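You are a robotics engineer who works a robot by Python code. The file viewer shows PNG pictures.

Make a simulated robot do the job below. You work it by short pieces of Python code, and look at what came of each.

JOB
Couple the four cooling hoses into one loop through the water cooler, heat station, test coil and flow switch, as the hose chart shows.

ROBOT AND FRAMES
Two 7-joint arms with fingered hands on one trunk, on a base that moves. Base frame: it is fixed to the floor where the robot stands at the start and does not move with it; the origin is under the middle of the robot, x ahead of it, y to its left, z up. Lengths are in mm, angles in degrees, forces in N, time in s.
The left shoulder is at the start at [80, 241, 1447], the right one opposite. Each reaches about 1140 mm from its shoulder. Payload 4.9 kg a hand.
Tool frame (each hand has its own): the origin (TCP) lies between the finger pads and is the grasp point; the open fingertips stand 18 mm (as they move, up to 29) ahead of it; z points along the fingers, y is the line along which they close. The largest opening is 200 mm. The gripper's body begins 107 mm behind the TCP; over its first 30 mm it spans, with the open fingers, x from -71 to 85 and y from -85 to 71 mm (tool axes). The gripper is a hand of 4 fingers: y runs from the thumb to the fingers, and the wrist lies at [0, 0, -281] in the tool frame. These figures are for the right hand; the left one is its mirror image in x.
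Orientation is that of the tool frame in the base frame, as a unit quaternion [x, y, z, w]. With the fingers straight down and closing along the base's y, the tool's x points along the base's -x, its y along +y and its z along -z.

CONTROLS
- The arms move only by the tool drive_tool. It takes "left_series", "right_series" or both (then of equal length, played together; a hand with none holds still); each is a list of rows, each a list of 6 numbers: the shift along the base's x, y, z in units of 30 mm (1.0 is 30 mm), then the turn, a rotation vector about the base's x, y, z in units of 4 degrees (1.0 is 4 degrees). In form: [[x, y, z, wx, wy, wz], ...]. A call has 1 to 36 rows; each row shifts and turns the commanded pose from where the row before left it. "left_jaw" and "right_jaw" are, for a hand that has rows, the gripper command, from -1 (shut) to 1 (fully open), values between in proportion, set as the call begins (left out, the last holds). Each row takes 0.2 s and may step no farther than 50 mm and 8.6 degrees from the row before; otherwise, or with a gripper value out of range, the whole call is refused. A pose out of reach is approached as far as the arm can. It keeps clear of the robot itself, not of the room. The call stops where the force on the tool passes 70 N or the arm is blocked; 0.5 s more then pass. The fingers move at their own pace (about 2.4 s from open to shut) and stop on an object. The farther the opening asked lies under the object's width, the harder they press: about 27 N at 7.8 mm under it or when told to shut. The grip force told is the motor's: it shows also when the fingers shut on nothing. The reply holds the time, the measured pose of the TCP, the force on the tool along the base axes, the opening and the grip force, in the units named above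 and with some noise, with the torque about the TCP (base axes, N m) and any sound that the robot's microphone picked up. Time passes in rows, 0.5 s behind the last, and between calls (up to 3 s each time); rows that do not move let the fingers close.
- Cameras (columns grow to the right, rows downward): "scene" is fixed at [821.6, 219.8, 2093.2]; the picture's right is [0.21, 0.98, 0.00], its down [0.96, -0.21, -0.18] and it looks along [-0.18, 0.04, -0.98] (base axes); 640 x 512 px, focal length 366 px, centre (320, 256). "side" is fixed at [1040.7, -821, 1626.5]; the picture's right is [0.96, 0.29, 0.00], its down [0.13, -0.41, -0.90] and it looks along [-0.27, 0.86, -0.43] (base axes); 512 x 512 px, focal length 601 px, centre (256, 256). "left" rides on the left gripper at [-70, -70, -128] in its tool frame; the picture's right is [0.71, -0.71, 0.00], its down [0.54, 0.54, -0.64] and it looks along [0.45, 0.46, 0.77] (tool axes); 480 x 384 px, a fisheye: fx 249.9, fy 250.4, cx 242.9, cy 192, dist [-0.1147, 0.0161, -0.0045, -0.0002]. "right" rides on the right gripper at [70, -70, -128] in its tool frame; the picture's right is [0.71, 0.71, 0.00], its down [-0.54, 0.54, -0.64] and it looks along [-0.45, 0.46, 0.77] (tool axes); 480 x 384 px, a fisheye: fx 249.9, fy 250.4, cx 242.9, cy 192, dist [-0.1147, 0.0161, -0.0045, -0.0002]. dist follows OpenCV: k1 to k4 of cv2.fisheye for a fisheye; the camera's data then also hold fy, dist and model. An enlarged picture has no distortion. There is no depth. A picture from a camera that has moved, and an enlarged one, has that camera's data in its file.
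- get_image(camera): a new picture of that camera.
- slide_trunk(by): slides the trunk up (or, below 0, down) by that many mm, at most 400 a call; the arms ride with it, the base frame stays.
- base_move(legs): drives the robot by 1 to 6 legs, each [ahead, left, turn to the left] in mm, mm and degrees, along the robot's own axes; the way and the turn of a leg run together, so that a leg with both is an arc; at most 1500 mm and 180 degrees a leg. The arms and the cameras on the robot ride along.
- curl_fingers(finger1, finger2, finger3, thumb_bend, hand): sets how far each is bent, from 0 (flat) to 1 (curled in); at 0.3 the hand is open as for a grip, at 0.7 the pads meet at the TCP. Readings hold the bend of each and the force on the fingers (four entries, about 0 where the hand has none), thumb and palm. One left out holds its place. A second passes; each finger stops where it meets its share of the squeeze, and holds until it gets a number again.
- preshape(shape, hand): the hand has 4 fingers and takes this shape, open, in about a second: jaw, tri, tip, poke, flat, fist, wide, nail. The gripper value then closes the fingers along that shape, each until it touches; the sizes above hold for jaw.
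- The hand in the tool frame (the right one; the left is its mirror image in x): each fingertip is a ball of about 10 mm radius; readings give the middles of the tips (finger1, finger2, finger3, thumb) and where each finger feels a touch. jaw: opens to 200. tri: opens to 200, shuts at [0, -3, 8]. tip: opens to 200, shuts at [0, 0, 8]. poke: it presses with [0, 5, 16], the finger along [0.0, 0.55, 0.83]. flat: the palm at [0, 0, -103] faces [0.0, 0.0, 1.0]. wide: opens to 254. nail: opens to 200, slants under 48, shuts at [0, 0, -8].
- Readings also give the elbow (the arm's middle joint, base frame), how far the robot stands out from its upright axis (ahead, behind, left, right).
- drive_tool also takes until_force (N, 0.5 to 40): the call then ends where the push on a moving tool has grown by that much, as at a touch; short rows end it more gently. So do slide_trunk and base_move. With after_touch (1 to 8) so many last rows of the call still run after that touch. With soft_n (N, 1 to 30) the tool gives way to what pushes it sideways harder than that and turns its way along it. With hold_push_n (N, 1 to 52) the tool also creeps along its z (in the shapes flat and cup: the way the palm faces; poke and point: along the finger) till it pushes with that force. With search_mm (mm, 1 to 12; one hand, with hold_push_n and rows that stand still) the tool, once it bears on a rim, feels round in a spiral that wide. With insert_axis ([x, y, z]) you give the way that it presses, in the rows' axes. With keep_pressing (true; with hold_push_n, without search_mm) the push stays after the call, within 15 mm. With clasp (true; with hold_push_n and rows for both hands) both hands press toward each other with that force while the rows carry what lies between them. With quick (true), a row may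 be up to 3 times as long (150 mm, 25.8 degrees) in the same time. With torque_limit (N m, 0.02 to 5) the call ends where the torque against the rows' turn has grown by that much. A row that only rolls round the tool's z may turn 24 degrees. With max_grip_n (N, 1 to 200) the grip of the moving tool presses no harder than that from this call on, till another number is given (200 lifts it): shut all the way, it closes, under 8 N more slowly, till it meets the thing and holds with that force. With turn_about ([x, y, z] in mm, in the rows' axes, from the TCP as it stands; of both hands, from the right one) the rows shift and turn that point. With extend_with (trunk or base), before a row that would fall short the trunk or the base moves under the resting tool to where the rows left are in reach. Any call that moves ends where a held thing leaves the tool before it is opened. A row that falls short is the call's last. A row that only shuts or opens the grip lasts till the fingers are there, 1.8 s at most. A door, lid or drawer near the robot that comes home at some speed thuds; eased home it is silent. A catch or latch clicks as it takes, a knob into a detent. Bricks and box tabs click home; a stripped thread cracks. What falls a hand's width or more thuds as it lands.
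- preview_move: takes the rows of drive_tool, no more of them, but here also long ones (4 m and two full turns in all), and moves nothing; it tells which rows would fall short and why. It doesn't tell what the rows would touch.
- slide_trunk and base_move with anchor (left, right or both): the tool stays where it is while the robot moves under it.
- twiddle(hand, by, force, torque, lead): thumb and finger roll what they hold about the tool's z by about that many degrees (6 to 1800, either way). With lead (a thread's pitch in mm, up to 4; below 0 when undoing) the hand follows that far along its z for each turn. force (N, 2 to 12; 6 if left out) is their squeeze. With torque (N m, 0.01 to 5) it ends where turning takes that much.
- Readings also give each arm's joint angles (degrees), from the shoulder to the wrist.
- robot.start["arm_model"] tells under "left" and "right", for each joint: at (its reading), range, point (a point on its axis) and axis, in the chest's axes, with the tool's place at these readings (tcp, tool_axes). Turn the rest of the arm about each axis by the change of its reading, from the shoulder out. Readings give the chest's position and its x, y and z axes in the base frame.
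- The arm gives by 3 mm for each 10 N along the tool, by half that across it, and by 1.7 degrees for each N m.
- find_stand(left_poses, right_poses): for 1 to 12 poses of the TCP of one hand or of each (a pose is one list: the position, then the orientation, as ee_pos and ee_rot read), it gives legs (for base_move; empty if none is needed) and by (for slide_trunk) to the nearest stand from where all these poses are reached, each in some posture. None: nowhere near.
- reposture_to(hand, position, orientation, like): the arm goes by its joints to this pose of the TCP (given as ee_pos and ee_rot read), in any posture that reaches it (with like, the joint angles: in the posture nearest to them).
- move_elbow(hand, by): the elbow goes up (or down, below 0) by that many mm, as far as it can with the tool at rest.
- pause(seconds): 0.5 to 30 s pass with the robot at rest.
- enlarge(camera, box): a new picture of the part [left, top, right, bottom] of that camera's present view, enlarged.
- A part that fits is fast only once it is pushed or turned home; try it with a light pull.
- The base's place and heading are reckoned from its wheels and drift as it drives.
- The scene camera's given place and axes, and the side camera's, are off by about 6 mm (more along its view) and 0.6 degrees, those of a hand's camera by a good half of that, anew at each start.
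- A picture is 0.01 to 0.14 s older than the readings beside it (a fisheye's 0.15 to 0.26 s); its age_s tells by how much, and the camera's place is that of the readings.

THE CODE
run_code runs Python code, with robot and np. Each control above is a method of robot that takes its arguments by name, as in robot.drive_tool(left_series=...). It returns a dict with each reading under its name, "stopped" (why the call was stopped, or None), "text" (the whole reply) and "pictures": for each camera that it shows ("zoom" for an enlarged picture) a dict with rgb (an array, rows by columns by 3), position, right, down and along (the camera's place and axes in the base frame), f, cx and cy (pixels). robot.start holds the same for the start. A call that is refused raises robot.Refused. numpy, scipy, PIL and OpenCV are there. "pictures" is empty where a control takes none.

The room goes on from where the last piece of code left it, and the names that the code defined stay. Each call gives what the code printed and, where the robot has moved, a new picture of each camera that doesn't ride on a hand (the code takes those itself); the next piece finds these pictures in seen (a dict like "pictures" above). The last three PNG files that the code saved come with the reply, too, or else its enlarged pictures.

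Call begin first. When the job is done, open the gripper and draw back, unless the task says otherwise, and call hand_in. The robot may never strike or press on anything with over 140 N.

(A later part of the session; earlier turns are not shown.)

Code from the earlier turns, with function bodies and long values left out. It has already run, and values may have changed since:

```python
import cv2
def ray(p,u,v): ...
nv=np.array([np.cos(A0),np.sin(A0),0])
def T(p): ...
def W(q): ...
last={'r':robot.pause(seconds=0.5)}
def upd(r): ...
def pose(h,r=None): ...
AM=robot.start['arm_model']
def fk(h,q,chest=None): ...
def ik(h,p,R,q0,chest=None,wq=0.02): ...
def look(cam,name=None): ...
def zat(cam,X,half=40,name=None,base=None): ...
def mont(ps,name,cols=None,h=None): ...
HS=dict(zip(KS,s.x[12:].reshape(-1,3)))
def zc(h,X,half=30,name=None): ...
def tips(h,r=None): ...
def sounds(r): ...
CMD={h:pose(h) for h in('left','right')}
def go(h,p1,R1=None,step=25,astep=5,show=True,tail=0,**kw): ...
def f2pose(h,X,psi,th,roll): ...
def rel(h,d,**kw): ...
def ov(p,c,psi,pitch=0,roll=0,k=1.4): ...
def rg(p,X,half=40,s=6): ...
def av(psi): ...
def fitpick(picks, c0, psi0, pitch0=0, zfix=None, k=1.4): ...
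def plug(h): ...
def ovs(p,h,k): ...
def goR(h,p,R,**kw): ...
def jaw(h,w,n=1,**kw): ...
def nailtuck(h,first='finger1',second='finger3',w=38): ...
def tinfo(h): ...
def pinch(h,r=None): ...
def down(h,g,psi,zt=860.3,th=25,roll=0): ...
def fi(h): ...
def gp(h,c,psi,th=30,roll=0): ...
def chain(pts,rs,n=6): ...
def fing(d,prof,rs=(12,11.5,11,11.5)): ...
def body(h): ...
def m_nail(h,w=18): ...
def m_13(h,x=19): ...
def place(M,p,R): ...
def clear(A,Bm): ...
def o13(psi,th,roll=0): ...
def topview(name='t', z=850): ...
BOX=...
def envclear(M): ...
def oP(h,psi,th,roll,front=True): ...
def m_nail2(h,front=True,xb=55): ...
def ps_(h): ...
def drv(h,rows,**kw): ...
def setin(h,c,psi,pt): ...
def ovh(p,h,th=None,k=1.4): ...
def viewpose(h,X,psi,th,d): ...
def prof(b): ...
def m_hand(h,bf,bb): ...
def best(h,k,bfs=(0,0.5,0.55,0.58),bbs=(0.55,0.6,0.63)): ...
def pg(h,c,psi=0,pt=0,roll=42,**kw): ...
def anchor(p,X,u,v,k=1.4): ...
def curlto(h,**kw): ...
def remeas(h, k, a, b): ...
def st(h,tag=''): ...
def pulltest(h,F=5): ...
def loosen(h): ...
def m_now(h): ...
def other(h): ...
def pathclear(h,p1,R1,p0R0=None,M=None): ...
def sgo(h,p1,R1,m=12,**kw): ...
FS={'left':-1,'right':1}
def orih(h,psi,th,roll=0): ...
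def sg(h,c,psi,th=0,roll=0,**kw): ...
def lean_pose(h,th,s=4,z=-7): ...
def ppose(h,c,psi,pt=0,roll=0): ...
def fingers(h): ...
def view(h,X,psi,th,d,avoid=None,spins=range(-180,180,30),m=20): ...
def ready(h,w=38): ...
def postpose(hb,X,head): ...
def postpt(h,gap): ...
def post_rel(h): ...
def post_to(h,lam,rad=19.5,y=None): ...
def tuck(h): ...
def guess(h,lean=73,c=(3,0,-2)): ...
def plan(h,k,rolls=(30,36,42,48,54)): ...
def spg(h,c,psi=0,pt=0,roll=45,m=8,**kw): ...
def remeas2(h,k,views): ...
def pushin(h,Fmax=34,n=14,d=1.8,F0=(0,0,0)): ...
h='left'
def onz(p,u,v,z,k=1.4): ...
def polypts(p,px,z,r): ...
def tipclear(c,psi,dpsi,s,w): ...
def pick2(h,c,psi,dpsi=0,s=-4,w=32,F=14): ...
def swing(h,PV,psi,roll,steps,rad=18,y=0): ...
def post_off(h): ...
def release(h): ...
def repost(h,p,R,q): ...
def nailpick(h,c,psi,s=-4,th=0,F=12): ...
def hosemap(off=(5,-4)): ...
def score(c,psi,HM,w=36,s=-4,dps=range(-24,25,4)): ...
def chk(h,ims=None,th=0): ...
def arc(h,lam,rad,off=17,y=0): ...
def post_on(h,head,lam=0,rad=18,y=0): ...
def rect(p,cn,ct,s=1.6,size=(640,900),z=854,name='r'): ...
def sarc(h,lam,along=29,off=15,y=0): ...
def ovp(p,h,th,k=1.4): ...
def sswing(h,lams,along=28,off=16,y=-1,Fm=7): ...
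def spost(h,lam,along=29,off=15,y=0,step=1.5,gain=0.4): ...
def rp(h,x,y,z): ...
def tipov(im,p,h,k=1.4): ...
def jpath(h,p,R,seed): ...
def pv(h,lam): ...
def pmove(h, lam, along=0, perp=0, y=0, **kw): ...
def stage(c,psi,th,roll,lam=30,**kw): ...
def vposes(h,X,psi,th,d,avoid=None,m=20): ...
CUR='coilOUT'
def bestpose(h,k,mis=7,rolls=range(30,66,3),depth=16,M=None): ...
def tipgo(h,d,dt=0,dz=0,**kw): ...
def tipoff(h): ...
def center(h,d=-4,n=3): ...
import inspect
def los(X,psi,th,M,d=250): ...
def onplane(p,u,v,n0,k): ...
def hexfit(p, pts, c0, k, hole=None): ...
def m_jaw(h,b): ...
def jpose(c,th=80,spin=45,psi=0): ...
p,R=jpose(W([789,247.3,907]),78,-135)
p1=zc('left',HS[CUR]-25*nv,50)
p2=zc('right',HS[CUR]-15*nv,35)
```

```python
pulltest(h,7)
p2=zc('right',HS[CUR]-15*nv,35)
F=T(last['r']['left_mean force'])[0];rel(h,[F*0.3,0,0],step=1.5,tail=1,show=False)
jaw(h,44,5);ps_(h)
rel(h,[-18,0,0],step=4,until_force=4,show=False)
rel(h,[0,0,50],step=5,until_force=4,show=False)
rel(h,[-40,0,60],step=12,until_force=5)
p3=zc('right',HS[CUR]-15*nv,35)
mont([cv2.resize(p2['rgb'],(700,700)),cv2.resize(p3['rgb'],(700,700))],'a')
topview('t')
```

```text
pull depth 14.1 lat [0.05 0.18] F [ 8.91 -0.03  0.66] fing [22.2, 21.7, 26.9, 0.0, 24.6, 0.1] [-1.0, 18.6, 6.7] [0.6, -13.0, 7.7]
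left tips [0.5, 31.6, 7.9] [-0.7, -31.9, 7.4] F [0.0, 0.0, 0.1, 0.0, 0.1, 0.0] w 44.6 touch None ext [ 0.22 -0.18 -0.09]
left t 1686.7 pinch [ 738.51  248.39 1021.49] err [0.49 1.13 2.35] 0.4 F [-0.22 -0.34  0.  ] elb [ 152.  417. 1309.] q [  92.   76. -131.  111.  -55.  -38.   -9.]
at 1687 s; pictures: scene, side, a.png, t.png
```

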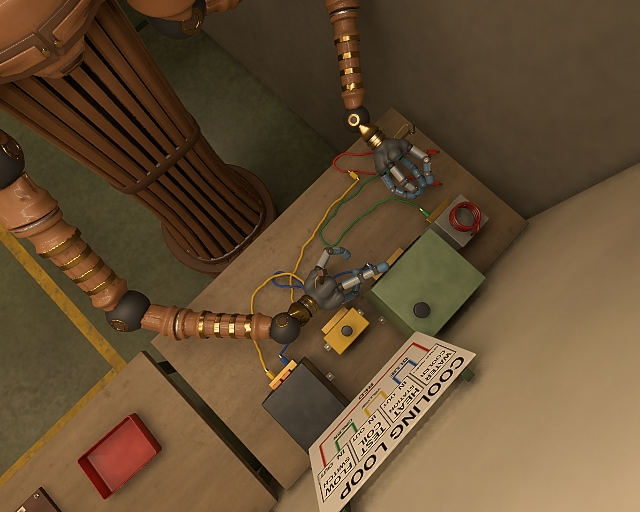

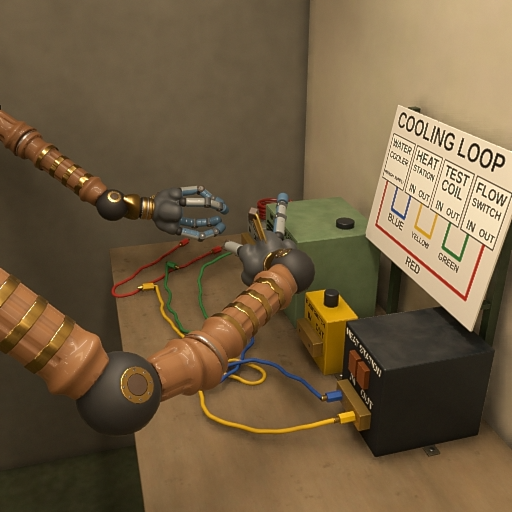

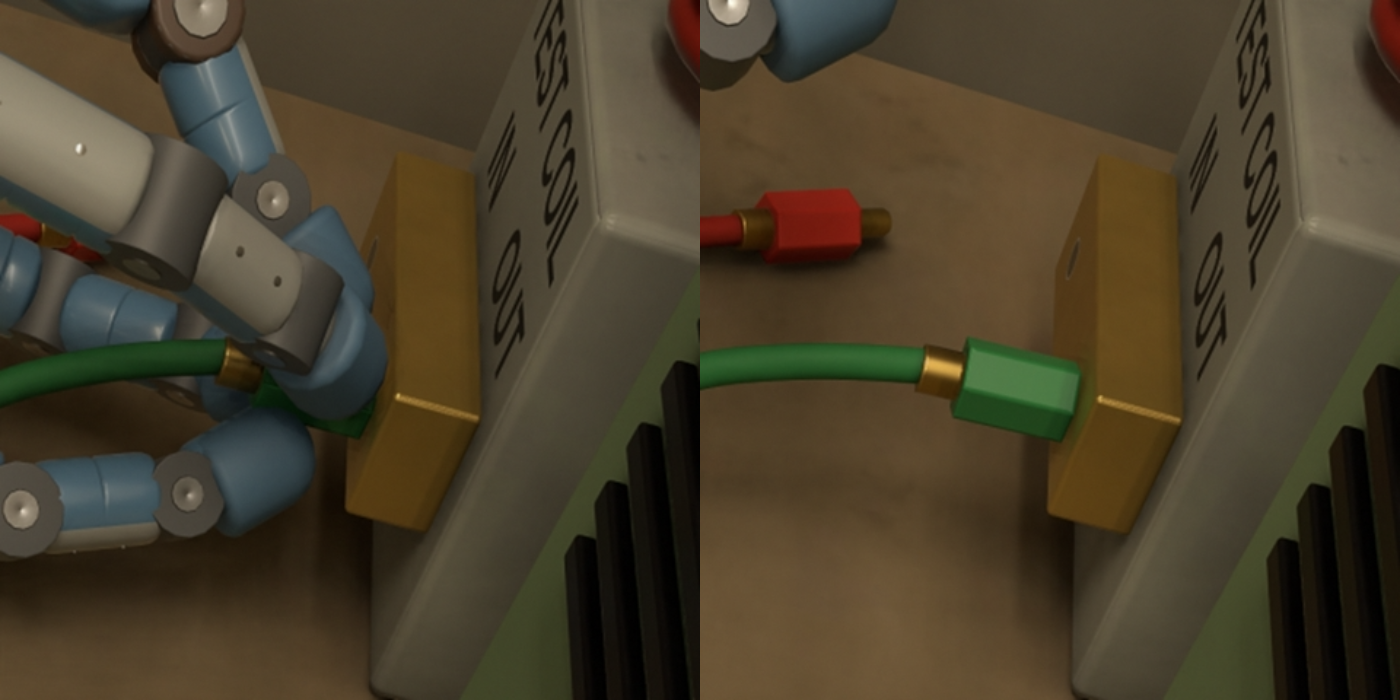

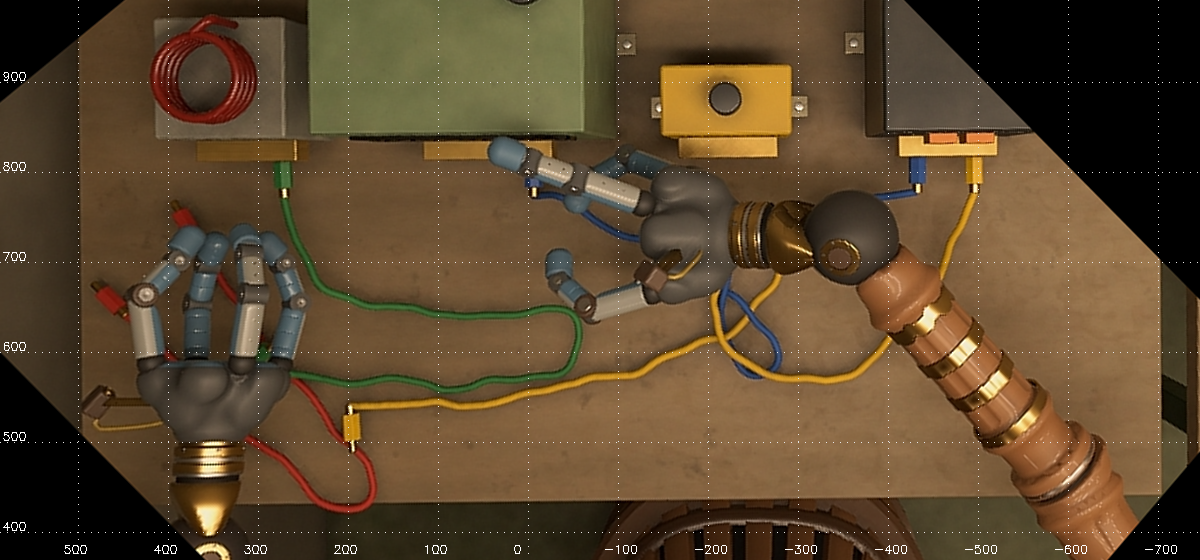

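```python
def sgj(h,p,R,**kw):
    q0=np.array(last['r'][h+'_joint angles'])
    return sgo(h,p,R,**kw)
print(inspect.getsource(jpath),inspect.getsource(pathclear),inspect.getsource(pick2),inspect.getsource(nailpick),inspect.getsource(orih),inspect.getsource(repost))
p,R=gp('right',W([560,-330,1050]),98,0)
print(pathclear('right',p,R));print(jpath('right',p,R,np.array(last['r']['right_joint angles'])))
```

```text
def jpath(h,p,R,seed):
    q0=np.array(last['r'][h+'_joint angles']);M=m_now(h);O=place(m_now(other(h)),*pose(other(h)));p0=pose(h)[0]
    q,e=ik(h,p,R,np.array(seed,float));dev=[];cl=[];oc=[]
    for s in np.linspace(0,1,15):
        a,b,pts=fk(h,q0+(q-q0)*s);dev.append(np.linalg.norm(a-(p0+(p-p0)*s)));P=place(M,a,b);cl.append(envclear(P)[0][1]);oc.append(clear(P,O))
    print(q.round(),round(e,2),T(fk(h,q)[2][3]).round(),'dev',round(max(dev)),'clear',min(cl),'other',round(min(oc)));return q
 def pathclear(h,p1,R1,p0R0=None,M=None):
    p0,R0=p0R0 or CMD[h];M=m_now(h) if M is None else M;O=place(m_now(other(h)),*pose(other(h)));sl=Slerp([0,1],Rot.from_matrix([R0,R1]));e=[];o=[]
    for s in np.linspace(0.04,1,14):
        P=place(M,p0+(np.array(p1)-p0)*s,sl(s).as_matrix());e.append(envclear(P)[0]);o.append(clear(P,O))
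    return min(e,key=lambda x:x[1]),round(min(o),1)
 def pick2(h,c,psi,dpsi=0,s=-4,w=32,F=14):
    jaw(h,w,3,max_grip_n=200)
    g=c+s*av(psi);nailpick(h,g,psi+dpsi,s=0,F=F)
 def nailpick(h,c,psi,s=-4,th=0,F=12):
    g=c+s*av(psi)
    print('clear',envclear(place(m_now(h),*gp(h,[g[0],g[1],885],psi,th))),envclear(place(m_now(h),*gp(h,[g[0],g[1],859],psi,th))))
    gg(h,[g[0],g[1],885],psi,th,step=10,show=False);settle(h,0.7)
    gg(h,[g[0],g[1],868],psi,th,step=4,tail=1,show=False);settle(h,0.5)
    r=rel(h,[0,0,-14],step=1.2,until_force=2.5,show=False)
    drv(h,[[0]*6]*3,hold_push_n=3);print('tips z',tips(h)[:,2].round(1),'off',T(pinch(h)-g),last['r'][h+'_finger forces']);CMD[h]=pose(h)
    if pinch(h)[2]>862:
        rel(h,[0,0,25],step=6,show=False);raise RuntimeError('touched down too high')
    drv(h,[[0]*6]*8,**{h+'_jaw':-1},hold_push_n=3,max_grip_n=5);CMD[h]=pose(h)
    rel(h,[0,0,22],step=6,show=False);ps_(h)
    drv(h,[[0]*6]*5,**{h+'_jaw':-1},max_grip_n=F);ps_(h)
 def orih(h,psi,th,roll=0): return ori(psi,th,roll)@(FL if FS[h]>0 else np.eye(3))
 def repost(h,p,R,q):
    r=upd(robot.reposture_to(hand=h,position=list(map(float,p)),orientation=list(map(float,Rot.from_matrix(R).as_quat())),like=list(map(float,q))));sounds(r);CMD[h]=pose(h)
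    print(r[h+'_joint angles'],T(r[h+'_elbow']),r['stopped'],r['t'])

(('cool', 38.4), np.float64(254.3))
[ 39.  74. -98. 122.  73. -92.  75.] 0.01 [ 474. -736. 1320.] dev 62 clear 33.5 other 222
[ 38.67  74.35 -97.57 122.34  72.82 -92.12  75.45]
at 1687 s; pictures: none, as the robot has not moved
```

```python
sg('right',W([560,-330,1050]),98,0)
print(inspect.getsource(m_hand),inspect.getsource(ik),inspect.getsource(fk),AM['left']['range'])
```

```text
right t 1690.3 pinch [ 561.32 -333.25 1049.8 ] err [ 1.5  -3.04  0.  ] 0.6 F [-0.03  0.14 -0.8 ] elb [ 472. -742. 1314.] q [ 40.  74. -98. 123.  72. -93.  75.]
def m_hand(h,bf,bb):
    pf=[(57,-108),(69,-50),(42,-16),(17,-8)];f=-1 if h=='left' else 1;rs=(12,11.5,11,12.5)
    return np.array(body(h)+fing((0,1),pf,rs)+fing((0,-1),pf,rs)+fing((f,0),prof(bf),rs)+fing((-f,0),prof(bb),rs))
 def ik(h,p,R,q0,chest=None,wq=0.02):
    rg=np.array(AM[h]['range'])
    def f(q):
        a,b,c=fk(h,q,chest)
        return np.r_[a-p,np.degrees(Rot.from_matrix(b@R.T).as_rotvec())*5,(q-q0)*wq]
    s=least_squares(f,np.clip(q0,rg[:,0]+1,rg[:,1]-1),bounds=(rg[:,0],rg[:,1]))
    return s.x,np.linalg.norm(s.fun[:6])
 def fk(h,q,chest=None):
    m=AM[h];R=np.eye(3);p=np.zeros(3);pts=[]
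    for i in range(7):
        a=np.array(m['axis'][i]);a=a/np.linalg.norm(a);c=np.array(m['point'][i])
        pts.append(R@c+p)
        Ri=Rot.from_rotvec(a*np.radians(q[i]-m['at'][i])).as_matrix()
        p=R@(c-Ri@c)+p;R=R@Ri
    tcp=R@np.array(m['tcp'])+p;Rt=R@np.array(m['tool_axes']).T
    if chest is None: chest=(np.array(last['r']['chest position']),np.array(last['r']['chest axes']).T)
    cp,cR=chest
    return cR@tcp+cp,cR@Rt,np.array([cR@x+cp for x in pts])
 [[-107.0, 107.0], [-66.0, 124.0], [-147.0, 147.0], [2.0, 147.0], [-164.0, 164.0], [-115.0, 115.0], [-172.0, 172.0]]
at 1690 s; pictures: scene, side
```

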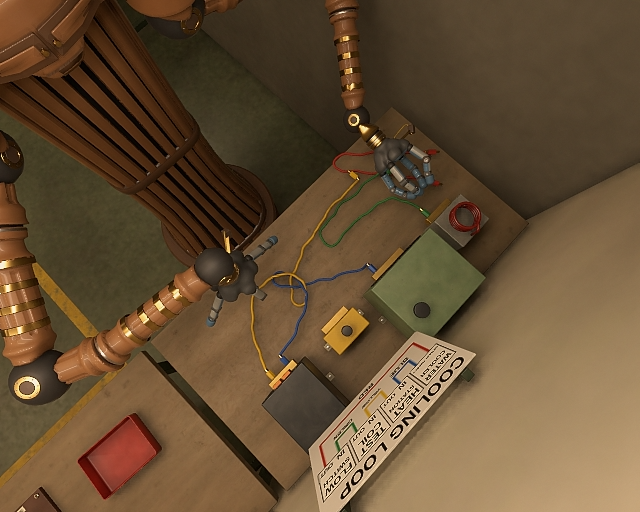

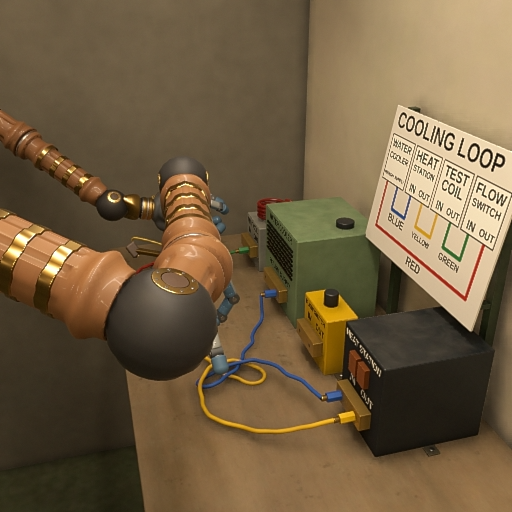

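```python
BOX['cool']=([839,-99,840],[1050,149,1080])
def m_n(h,fs,bf=0,bb=0.58):
    pf=[(57,-108),(69,-50),(42,-16),(17,-8)];f=fs if h=='left' else fs;rs=(12,11.5,11,12.5)
    # front finger lies along tool +x for FS=+1
    return np.array(body(h)+fing((0,1),pf,rs)+fing((0,-1),pf,rs)+fing((fs,0),prof(bf),rs)+fing((-fs,0),prof(bb),rs))
def chest(dn=0,dt=0,dz=0): return (np.array(last['r']['chest position'])+W([dn,dt,dz]),np.array(last['r']['chest axes']).T)
def iks(h,p,R,ch=None,seeds=None):
    rg_=np.array(AM[h]['range']);out=[]
    sd=seeds or [np.array(last['r'][h+'_joint angles'])]
    for q0 in sd:
        for d7 in (0,-120,120):
            s0=np.array(q0,float);s0[6]=np.clip(s0[6]+d7,-160,160)
            q,e=ik(h,p,R,s0,ch)
            if e<2: out.append((round(float(np.min(np.minimum(q-rg_[:,0],rg_[:,1]-q)))),q.round(),T(fk(h,q,ch)[2][3]).round()))
    return max(out,key=lambda x:x[0]) if out else None
fs0=FS['left']
for fs in (1,-1):
    FS['left']=fs
    print('x axis',T(gp('left',HS['coilIN'],0,50,-45)[1][:,0]))
    for lean in (35,45,55,65):
        b=max(((envclear(place(m_n('left',fs),*gp('left',HS['coilIN']-22*nv,0,lean,ro)))[0][::-1],ro) for ro in range(-60,61,3)))
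        print(fs,lean,b,iks('left',*gp('left',HS['coilIN']-22*nv,0,lean,b[1])))
FS['left']=fs0
```

```text
x axis [0.64 0.54 0.54]
1 35 ((9.5, 'b4'), -45) (35, array([  72.,   66., -105.,   54.,  -38.,   49.,   55.]), array([ 290.,  355., 1253.]))
1 45 ((9.5, 'b4'), -33) (27, array([  80.,   66., -109.,   72.,  -51.,   27.,   61.]), array([ 237.,  375., 1253.]))
1 55 ((9.2, 'table'), -30) (25, array([  82.,   68., -118.,   77.,  -19.,   11.,   30.]), array([ 224.,  383., 1261.]))
1 65 ((1.1, 'table'), -18) (19, array([  88.,   59., -113.,   82.,  -29.,    0.,   18.]), array([ 182.,  358., 1202.]))
x axis [-0.64 -0.54 -0.54]
-1 35 ((9.5, 'b4'), -45) (39, array([ 68.,  44., -55.,  54.,  89., -71.,  67.]), array([ 284.,  271., 1139.]))
-1 45 ((9.5, 'b4'), -33) (29, array([  78.,   70., -115.,   72.,  -37.,   23., -128.]), array([ 250.,  383., 1279.]))
-1 55 ((9.5, 'b4'), -33) (22, array([ 85.,  35., -72.,  75.,  83., -45.,  68.]), array([ 190.,  249., 1089.]))
-1 65 ((9.5, 'b4'), -39) (0, array([  67.,   81., -147.,   74.,  -93.,  -38.,  -42.]), array([ 321.,  375., 1340.]))
at 1690 s; pictures: none, as the robot has not moved
```

```python
for fs in (1,-1):
    FS['left']=fs
    q=np.array(last['r']['left_joint angles'])
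    for c,psi,th in [((515,80,859),0,55),((515,80,859),0,25),((515,80,859),0,0),((515,140,880),90,0),((518,197,880),135,0),((518,197,859),180,0)]:
        p,R=gp('left',W(c),psi,th);q,e=ik('left',p,R,q);print(fs,c,psi,th,q.round(),round(e,1),T(fk('left',q)[2][3]).round())
FS['left']=1
```

```text
1 (515, 80, 859) 0 55 [ 107.   61. -147.  126.  -23.  -44.  -14.] 27.7 [  42.  351. 1197.]
1 (515, 80, 859) 0 25 [  87.   70. -136.  129.   19.  -60.  -20.] 0.0 [ 182.  394. 1268.]
1 (515, 80, 859) 0 0 [  74.   73. -125.  119.   57.  -70.  -33.] 0.0 [ 278.  379. 1294.]
1 (515, 140, 880) 90 0 [  91.   57. -113.  118.   51.  -89.   35.] 0.0 [ 161.  352. 1189.]
1 (518, 197, 880) 135 0 [  98.   48. -105.  115.   46.  -95.   66.] 0.0 [ 121.  316. 1142.]
1 (518, 197, 859) 180 0 [ 103.   35. -101.  113.   35. -102.   99.] 0.0 [ 109.  241. 1077.]
-1 (515, 80, 859) 0 55 [  91.   69. -147.  125.  -25.  -50. -172.] 50.8 [ 148.  392. 1256.]
-1 (515, 80, 859) 0 25 [  69.   85. -146.  129.   13.  -54. -172.] 0.0 [ 313.  386. 1372.]
-1 (515, 80, 859) 0 0 [  49.   96. -147.  124.   48.  -44. -172.] 39.7 [ 441.  303. 1463.]
-1 (515, 140, 880) 90 0 [  68.   91. -135.  118.   66.  -51. -121.] 0.0 [ 325.  387. 1427.]
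-1 (518, 197, 880) 135 0 [  77.   88. -130.  115.   68.  -55.  -88.] 0.0 [ 263.  410. 1401.]
-1 (518, 197, 859) 180 0 [  82.   79. -126.  113.   63.  -63.  -48.] 0.0 [ 226.  409. 1337.]
at 1690 s; pictures: none, as the robot has not moved
```

```python
PS=[((518,197,859),180,0,0),((515,140,880),90,0,0),((515,80,859),0,0,0),((515,80,859),0,25,0),((515,80,859),0,55,0),((560,120,960),0,55,-15),((700,280,960),0,52,-33),((800,306,907),0,52,-33)]
rgL=np.array(AM['left']['range'])
def seq(h,PS,ch,q=None,show=False):
    q=np.array(q if q is not None else [100,40,-100,110,40,-95,95.]);mg=[];el=[];er=[];rg_=np.array(AM[h]['range'])
    for c,psi,th,ro in PS:
        p,R=gp(h,W(c),psi,th,ro);q,e=ik(h,p,R,q,ch);mg.append(np.min(np.minimum(q-rg_[:,0],rg_[:,1]-q)));el.append(T(fk(h,q,ch)[2][3])[1]);er.append(e)
        if show:print(c,psi,th,ro,q.round(),round(e,1),T(fk(h,q,ch)[2][3]).round())
    return round(min(mg)),round(max(el)),round(max(er),1)
for dz in (0,-80):
  for dn in (-80,-130,-180):
    print(dz,dn,[(dt,seq('left',PS,chest(dn,dt,dz))) for dt in (0,50,100)])
```

```text
0 -80 [(0, (0, 381, np.float64(0.0))), (50, (4, 432, np.float64(0.1))), (100, (3, 501, np.float64(0.0)))]
0 -130 [(0, (3, 367, np.float64(0.0))), (50, (11, 419, np.float64(0.0))), (100, (10, 486, np.float64(0.0)))]
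0 -180 [(0, (10, 356, np.float64(0.1))), (50, (18, 404, np.float64(0.0))), (100, (18, 448, np.float64(0.1)))]
-80 -80 [(0, (0, 394, np.float64(0.0))), (50, (8, 446, np.float64(0.0))), (100, (6, 517, np.float64(0.0)))]
-80 -130 [(0, (5, 384, np.float64(0.0))), (50, (11, 435, np.float64(0.0))), (100, (9, 503, np.float64(0.0)))]
-80 -180 [(0, (12, 373, np.float64(0.0))), (50, (15, 421, np.float64(0.0))), (100, (13, 464, np.float64(0.0)))]
at 1690 s; pictures: none, as the robot has not moved
```

```python
def bmove(dn,dt):
    r=upd(robot.base_move(legs=[[dn,dt,0]]));sounds(r)
    for k in('left','right'):CMD[k]=pose(k)
    x=r['robot x, y, heading'];print('base',T(np.array([x[0],x[1],0]))[:2],x[2],r['stopped'])
bmove(-180,50)
h='left';hb='right';FS['left']=1
ready(h,38)
print(T(pinch(h)),last['r']['left_joint angles'])
topview('t')
```

```text
base [-136.47 -197.66] 32.3 None
[ 543.77  304.57 1022.09] [91.8, 75.8, -131.3, 111.2, -55.5, -37.4, -8.8]
at 1699 s; pictures: scene, side, t.png
```

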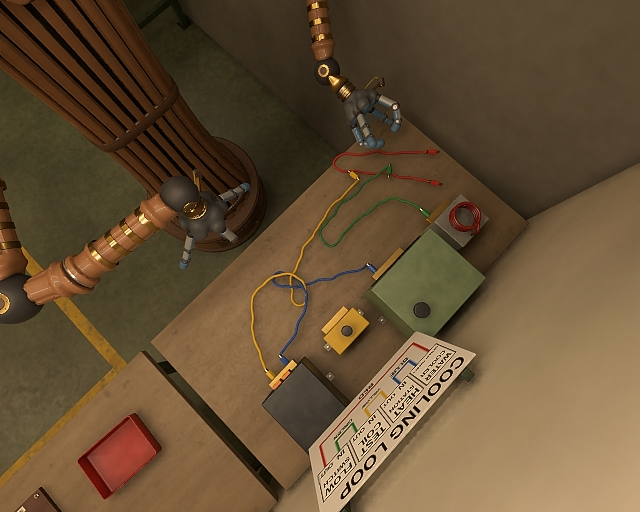

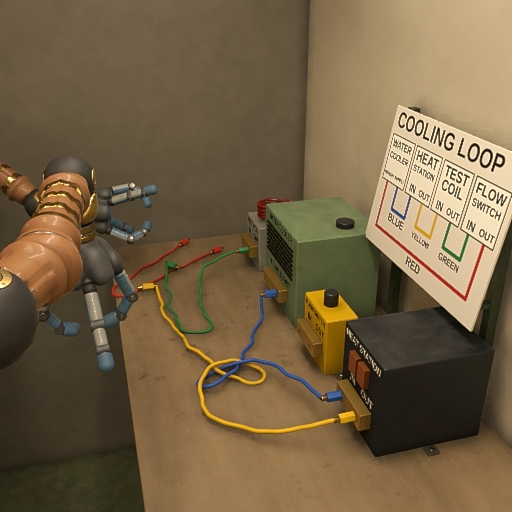

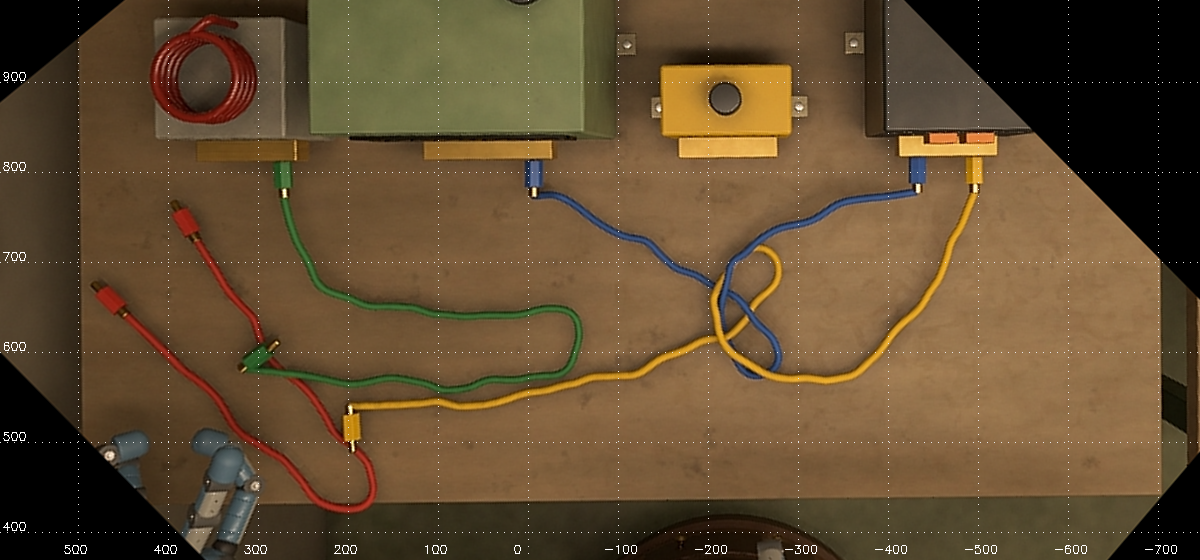

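```python
a=zat('scene',W([650,-240,855]),30);b=zat('side',W([650,-240,855]),55)
mont([cv2.resize(a['rgb'],(900,900),interpolation=cv2.INTER_CUBIC),cv2.resize(b['rgb'],(900,900),interpolation=cv2.INTER_CUBIC)],'a')
```

```text
at 1699 s; pictures: a.png
```

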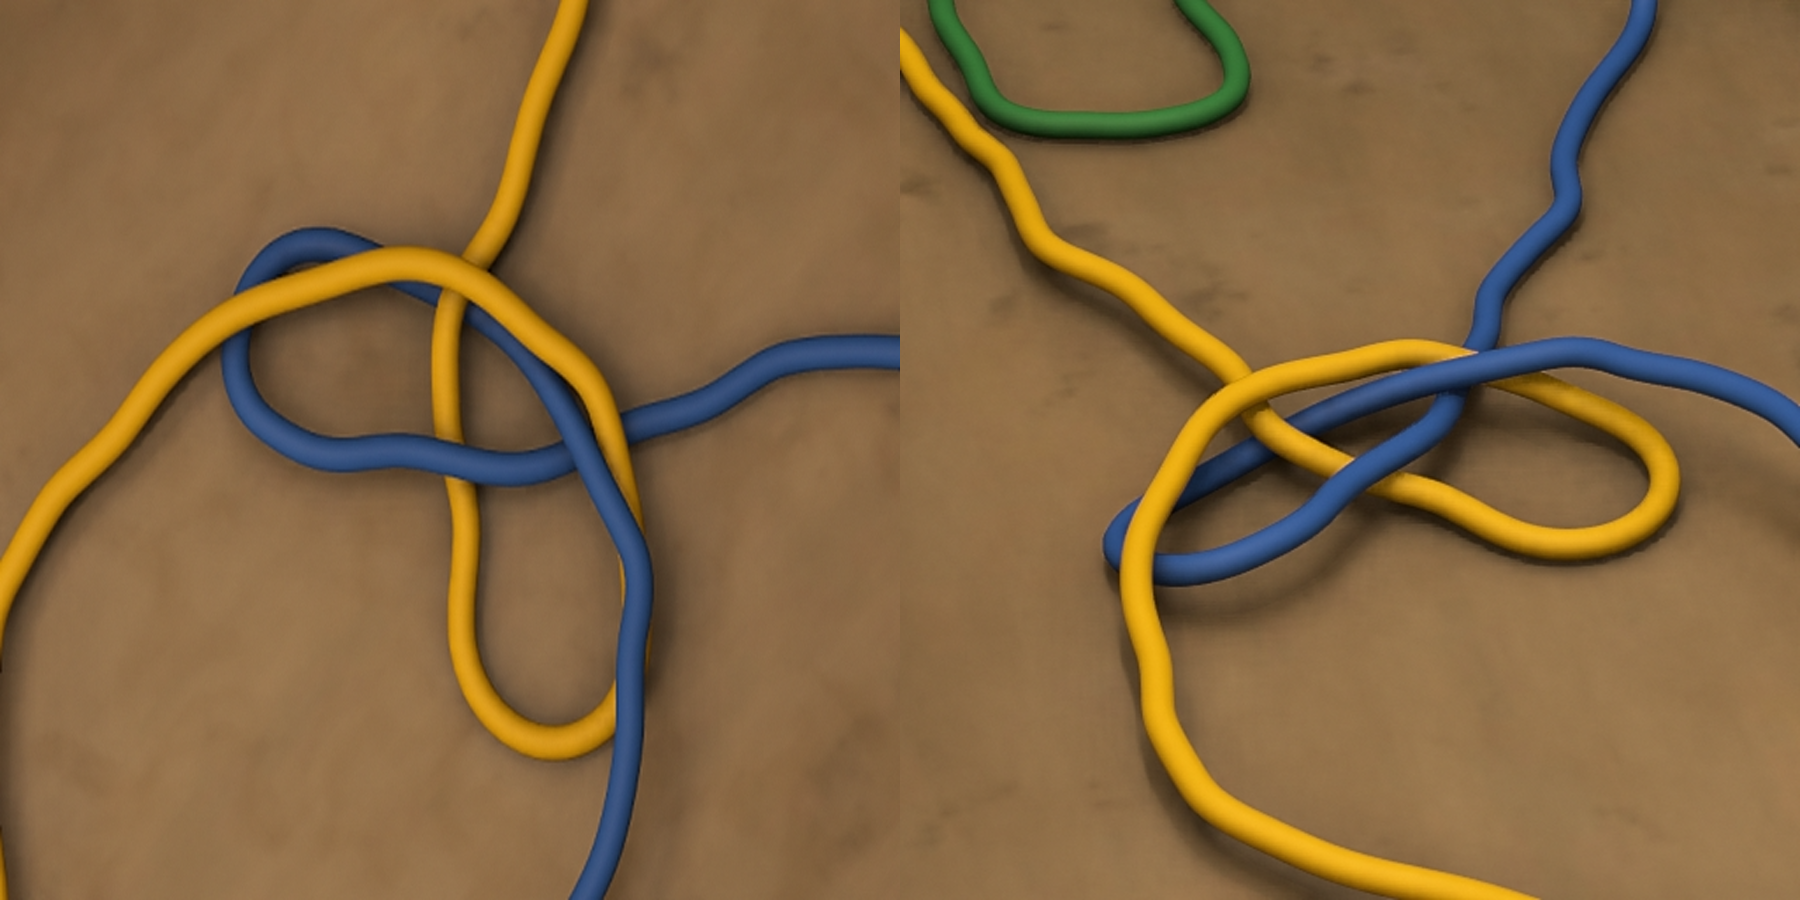

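```python
HM=hosemap()
sg(h,W([540,230,1030]),20,30,0)
sg(h,W([520,200,1000]),100,0,0)
sg(h,W([521,193,915]),180,0,0,tail=2)
c=W([521,193,857]);psi=180
score(c,psi,HM,w=36,s=-2)
p1=zc(h,c,50);mont([ov(p1,c,psi,0),cv2.resize(look(h)['rgb'],(840,672))],'a')
```

```text
left t 1702.3 pinch [ 539.76  231.13 1032.24] err [0.16 1.57 2.03] 0.2 F [-0.75  0.49  0.2 ] elb [ 122.  450. 1399.] q [  73.   86. -112.  118.   44.  -65.   -9.]
left t 1706.0 pinch [ 518.87  201.48 1002.05] err [-1.47  1.74  1.6 ] 0.4 F [-0.39 -0.23  0.  ] elb [ 157.  413. 1300.] q [ 67.  72. -95. 101.  71. -88.  46.]
left t 1710.1 pinch [520.78 194.47 916.15] err [-0.58  1.19  0.7 ] 0.3 F [ 0.18 -0.83 -0.1 ] elb [ 138.  365. 1200.] q [ 66.  57. -91.  95.  57. -92. 119.]
-24 front 16 rear -10 left 8 right -10 env ('b3', 163.9)
-20 front 15 rear -9 left 9 right -11 env ('b3', 162.8)
-16 front 15 rear -9 left 10 right -10 env ('b3', 162.9)
-12 front 15 rear -10 left 10 right -10 env ('b4', 160.6)
-8 front 15 rear -11 left 11 right -9 env ('b4', 155.9)
-4 front 16 rear -10 left 11 right -9 env ('b4', 152.2)
0 front 16 rear -10 left 10 right -7 env ('b4', 149.7)
4 front 16 rear -10 left 7 right -7 env ('b4', 148.5)
8 front 16 rear -10 left 4 right -6 env ('b4', 148.5)
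12 front 18 rear -6 left 2 right -5 env ('b4', 149.8)
16 front 20 rear 2 left -1 right -5 env ('b4', 152.2)
20 front 23 rear 11 left -4 right -4 env ('b4', 155.2)
24 front 27 rear 20 left -6 right -3 env ('b4', 158.8)
at 1710 s; pictures: scene, side, m.png, a.png
```

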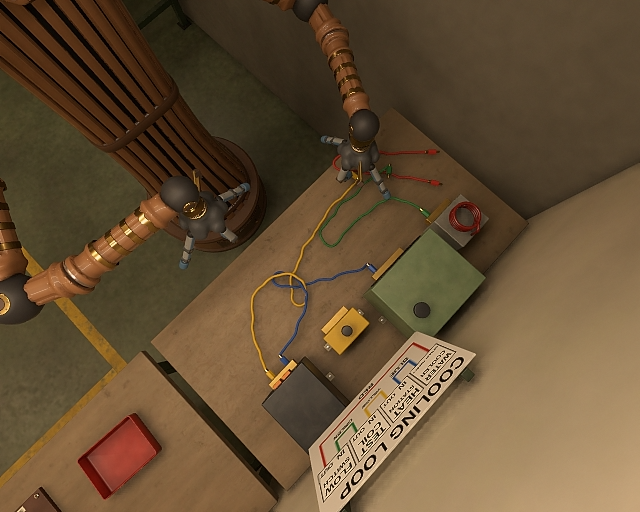

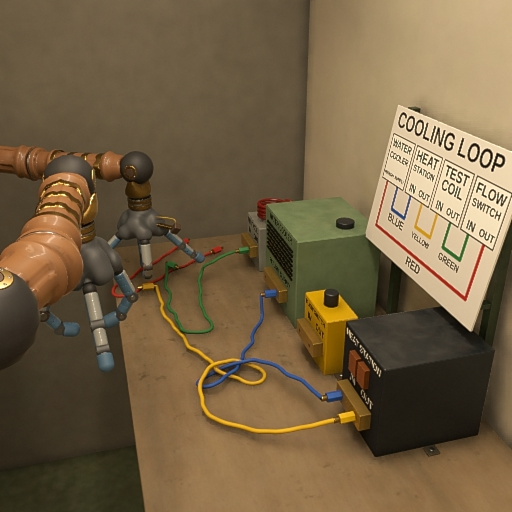

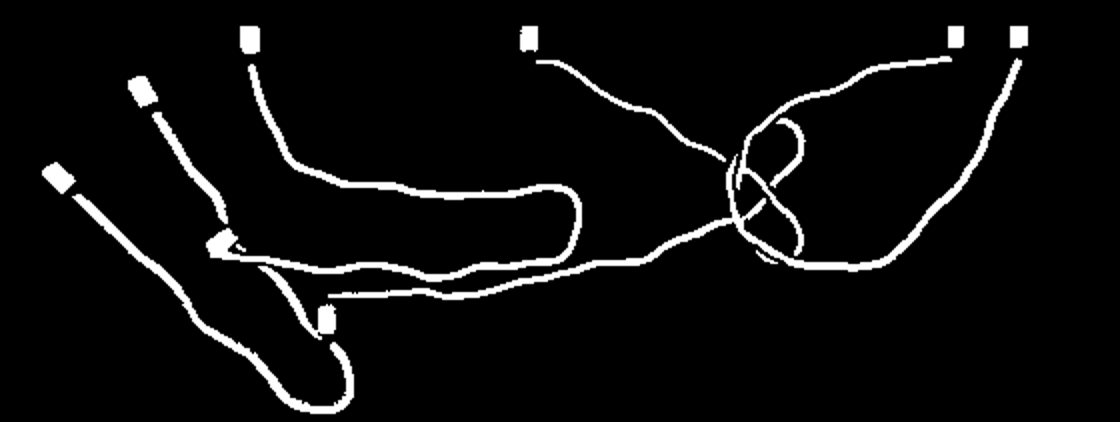

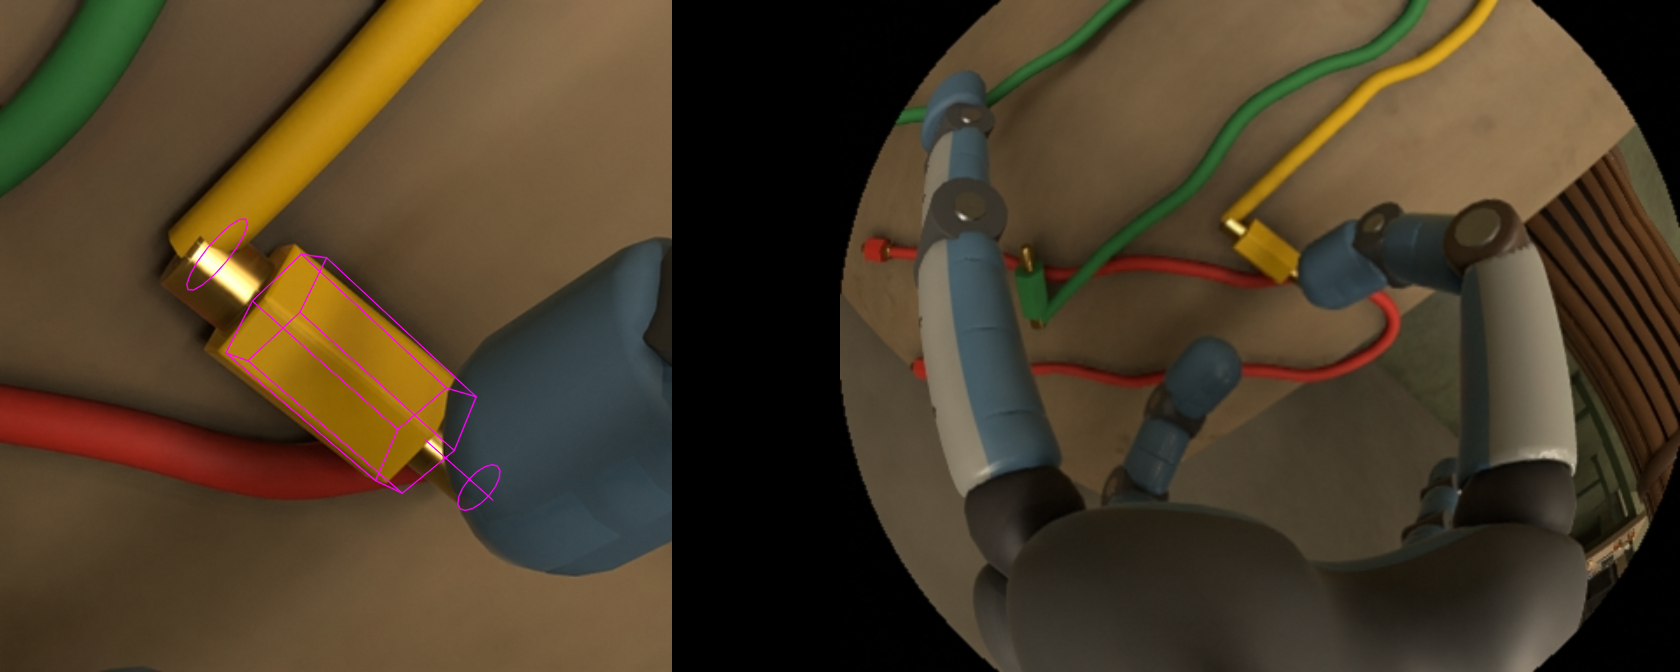

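```python
def tippose(h,i,X,psi,th,roll=0):
    R=orih(h,psi,th,roll);return np.array(X)-R@np.array(last['r'][h+'_fingertips'][i]),R
def tgo(h,i,X,psi,th,**kw): return go(h,*tippose(h,i,X,psi,th),**kw)
p,R=tippose(h,0,W([541,217,900]),180,15);print(ik(h,p,R,np.array(last['r']['left_joint angles'])))
rel(h,[0,0,35],show=False)
tgo(h,0,W([543,216,895]),180,15,tail=2);print([T(x).round() for x in tips(h)])
p1=zc(h,W([535,210,860]),50);mont([cv2.resize(p1['rgb'],(672,672)),cv2.resize(zat('scene',W([535,210,860]),20)['rgb'],(672,672))],'a')
```

```text
(array([  74.  ,   58.23,  -95.6 ,  101.59,   65.43, -104.4 ,  120.57]), np.float64(0.0012995643581788703))
left t 1712.7 pinch [403.11 217.34 931.56] err [0.62 0.77 3.  ] 0.4 F [-0.05 -0.08  0.  ] elb [  99.  406. 1232.] q [  74.   62.  -99.  102.   69. -101.  123.]
[array([543., 216., 897.]), array([403., 246., 932.]), array([263., 218., 975.]), array([403., 188., 931.])]
at 1713 s; pictures: scene, side, a.png
```

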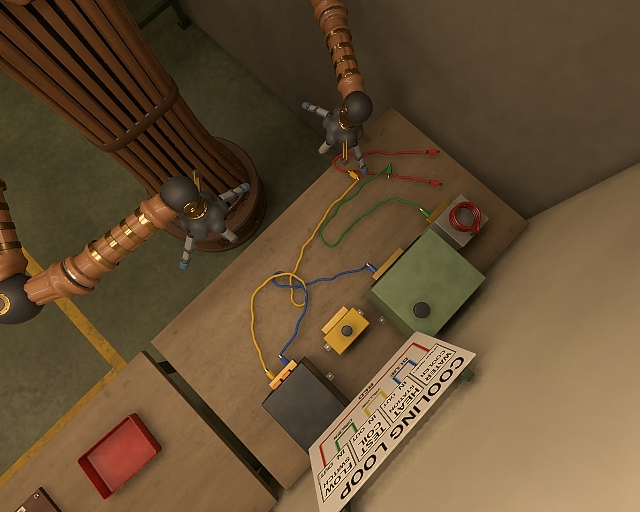

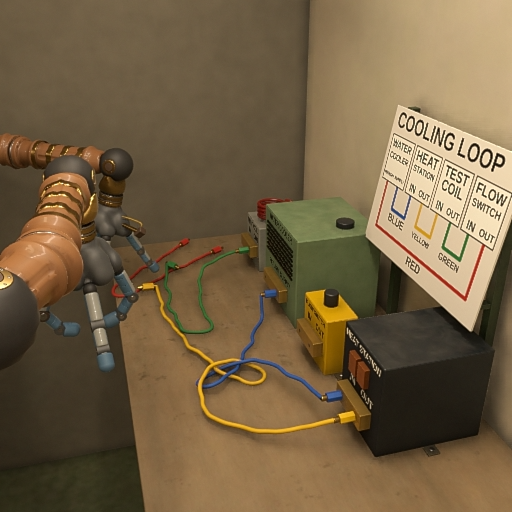

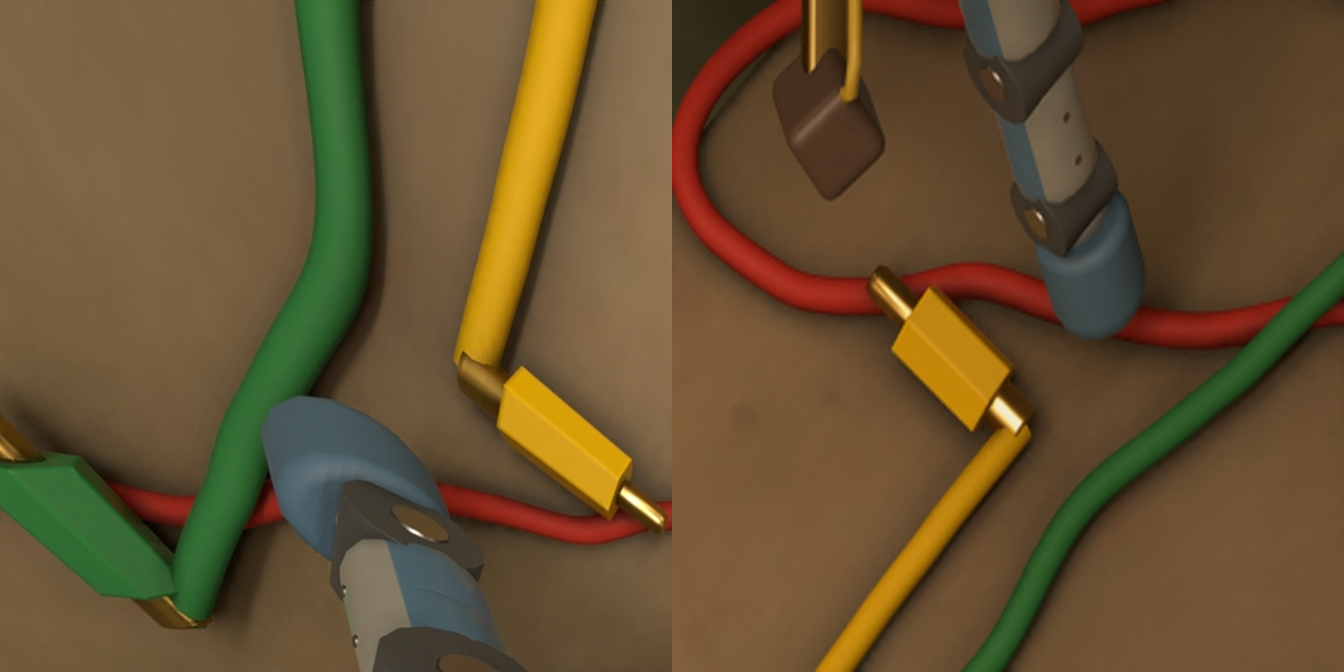

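```python
def px(p,u,v,z=853,k=1.4):
    o,d=ray(p,u/k,v/k);return T(o+d*(z-o[2])/d[2]).round(1)
for uv in [(470,362),(510,395),(625,485),(480,510),(570,530),(270,500),(330,310),(270,400)]:print(uv,px(p1,*uv))
```

```text
(470, 362) [547.3 192.9 853. ]
(510, 395) [538.9 192.5 853. ]
(625, 485) [509.6 190.  853. ]
(480, 510) [537.9 225.4 853. ]
(570, 530) [517.1 212.9 853. ]
(270, 500) [577.9 260.2 853. ]
(330, 310) [570.4 205.3 853. ]
(270, 400) [578.5 233.5 853. ]
at 1713 s; pictures: none, as the robot has not moved
```

```python
tgo(h,0,W([552,211,870]),180,15,step=6,show=False)
rel(h,[0,0,-16],step=1.5,until_force=1.5,show=False);print(T(tips(h)[0]),last['r']['left_finger forces'])
rel(h,[0,0,1],show=False)
rel(h,[-14,14,0],step=4,show=False);rel(h,[-18,16,0],step=4,tail=1,show=False);print(T(tips(h)[0]),last['r']['left_finger forces'])
rel(h,[4,-4,40],step=8,show=False)
rel(h,[0,0,20],show=False)
sg(h,W([524,192,912]),180,0,0,tail=2)
c=W([524,191.5,857]);psi=181
p1=zc(h,c,50);mont([ov(p1,c,psi,0),cv2.resize(look(h)['rgb'],(840,672))],'a')
```

```text
>> ["stopped in row 11 (left hand): the force on the tool changed by as much as was asked; the commanded pose now lies on the row's line, as far along as the tool got"]
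[552.06 211.12 857.2 ] [1.1, 0.1, 0.0, 0.0, 0.0, 0.0]
[522.39 240.12 860.27] [0.0, 0.0, 0.0, 0.1, 0.1, 0.0]
left t 1726.0 pinch [523.89 193.17 912.35] err [-0.48  0.89 -0.1 ] 0.4 F [ 0.19  0.47 -0.9 ] elb [ 153.  385. 1238.] q [ 65.  63. -97.  94.  63. -85. 123.]
at 1726 s; pictures: scene, side, a.png
```

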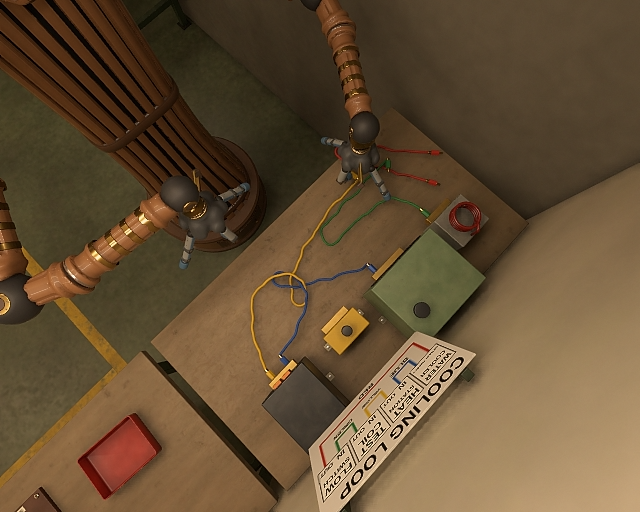

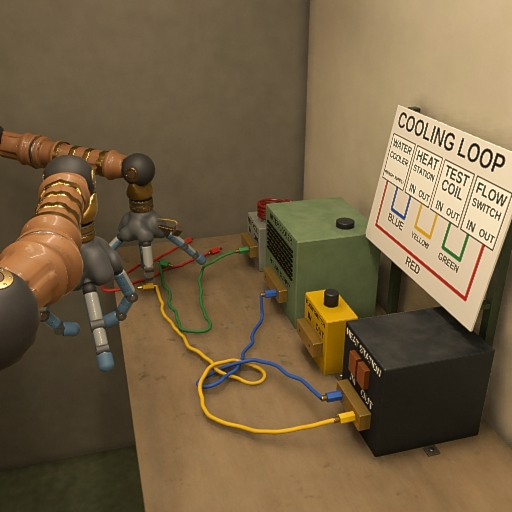

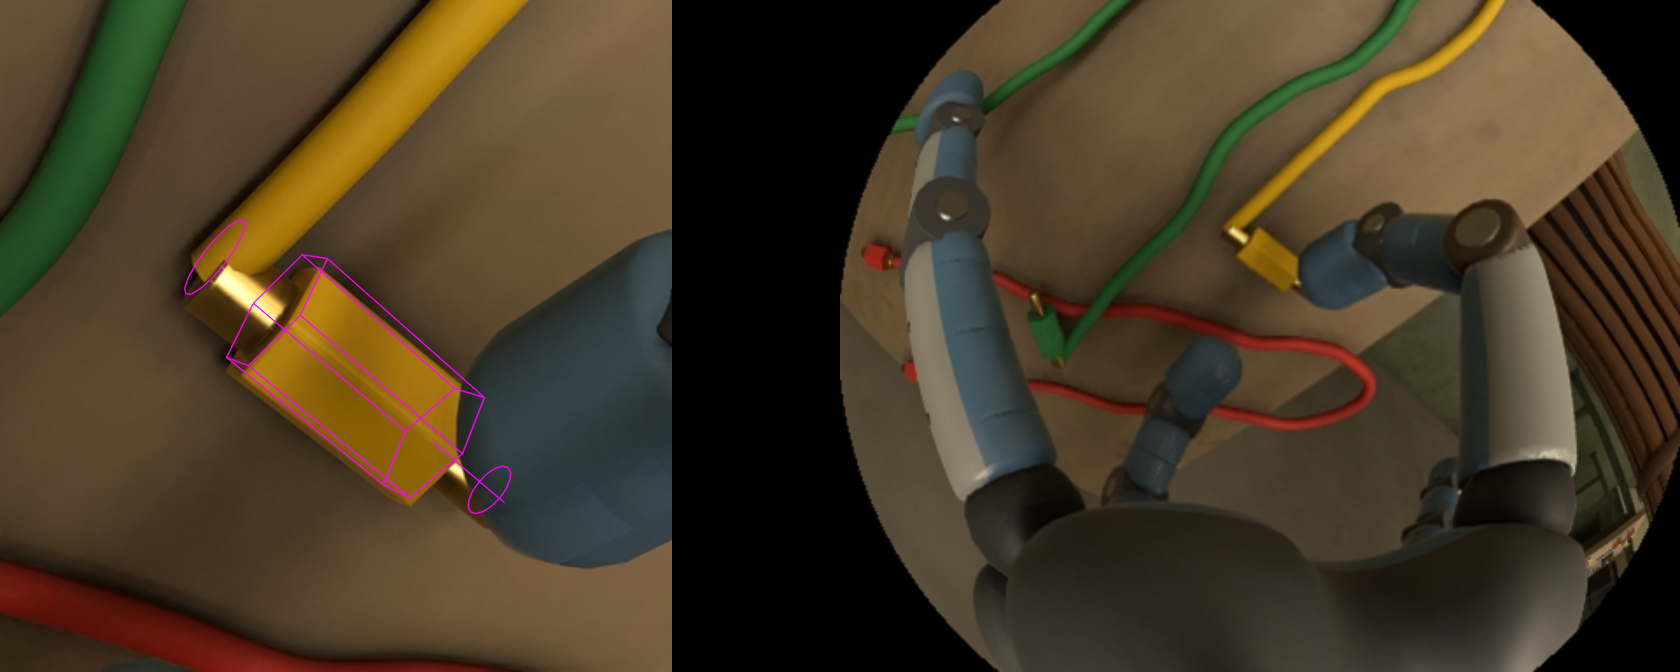

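```python
c,psi,_=fitpick([(p1,208,280,-24),(p1,272,322,-14),(p1,437,445,14)],c,psi,zfix=856.5)
jaw(h,32,3,max_grip_n=200)
nailpick(h,c,psi,s=-1,th=-6,F=200)
p1=zc(h,pinch(h),50);mont([cv2.resize(p1['rgb'],(672,672)),cv2.resize(zat('scene',pinch(h),20)['rgb'],(672,672))],'a')
```

```text
fit [522.74 192.6  856.49] [185.1   -0.11] res 0.28
clear [('table', 23.5), ('b4', 148.4), ('coilb', 169.5)] [('table', -2.5), ('b4', 149.1), ('coilb', 169.5)]
settle [-1.51  0.9  -0.24] -> [-0.3  -0.72  0.86] 0.16
settle [-0.51 -1.42 -1.74] -> [-0.19 -0.91 -0.94] 0.16
  >> ["stopped in row 10 (left hand): the force on the tool changed by as much as was asked; the commanded pose now lies on the row's line, as far along as the tool got"]
tips z [877.8 859.6 846.6 859.9] off [0.37 1.05 3.25] [0.0, 0.6, 0.0, 0.0, 0.3, 0.1]
left tips [-0.1, 17.8, -8.0] [0.3, -16.4, -8.2] F [0.0, 4.5, 0.0, 0.1, 5.0, 0.0] w 13.6 touch [None, [0.9, 10.6, -4.9], None, [0.2, -8.0, -5.9]] ext [-0.38 -0.95 -0.6 ]
left tips [0.0, 17.1, -9.4] [-0.3, -13.7, -7.8] F [0.1, 20.6, 0.1, 0.1, 20.3, 0.0] w 12.3 touch [None, [1.8, 11.1, -5.9], None, [0.4, -8.7, -4.6]] ext [-0.05 -0.47 -0.48]
at 1740 s; pictures: scene, side, a.png
```

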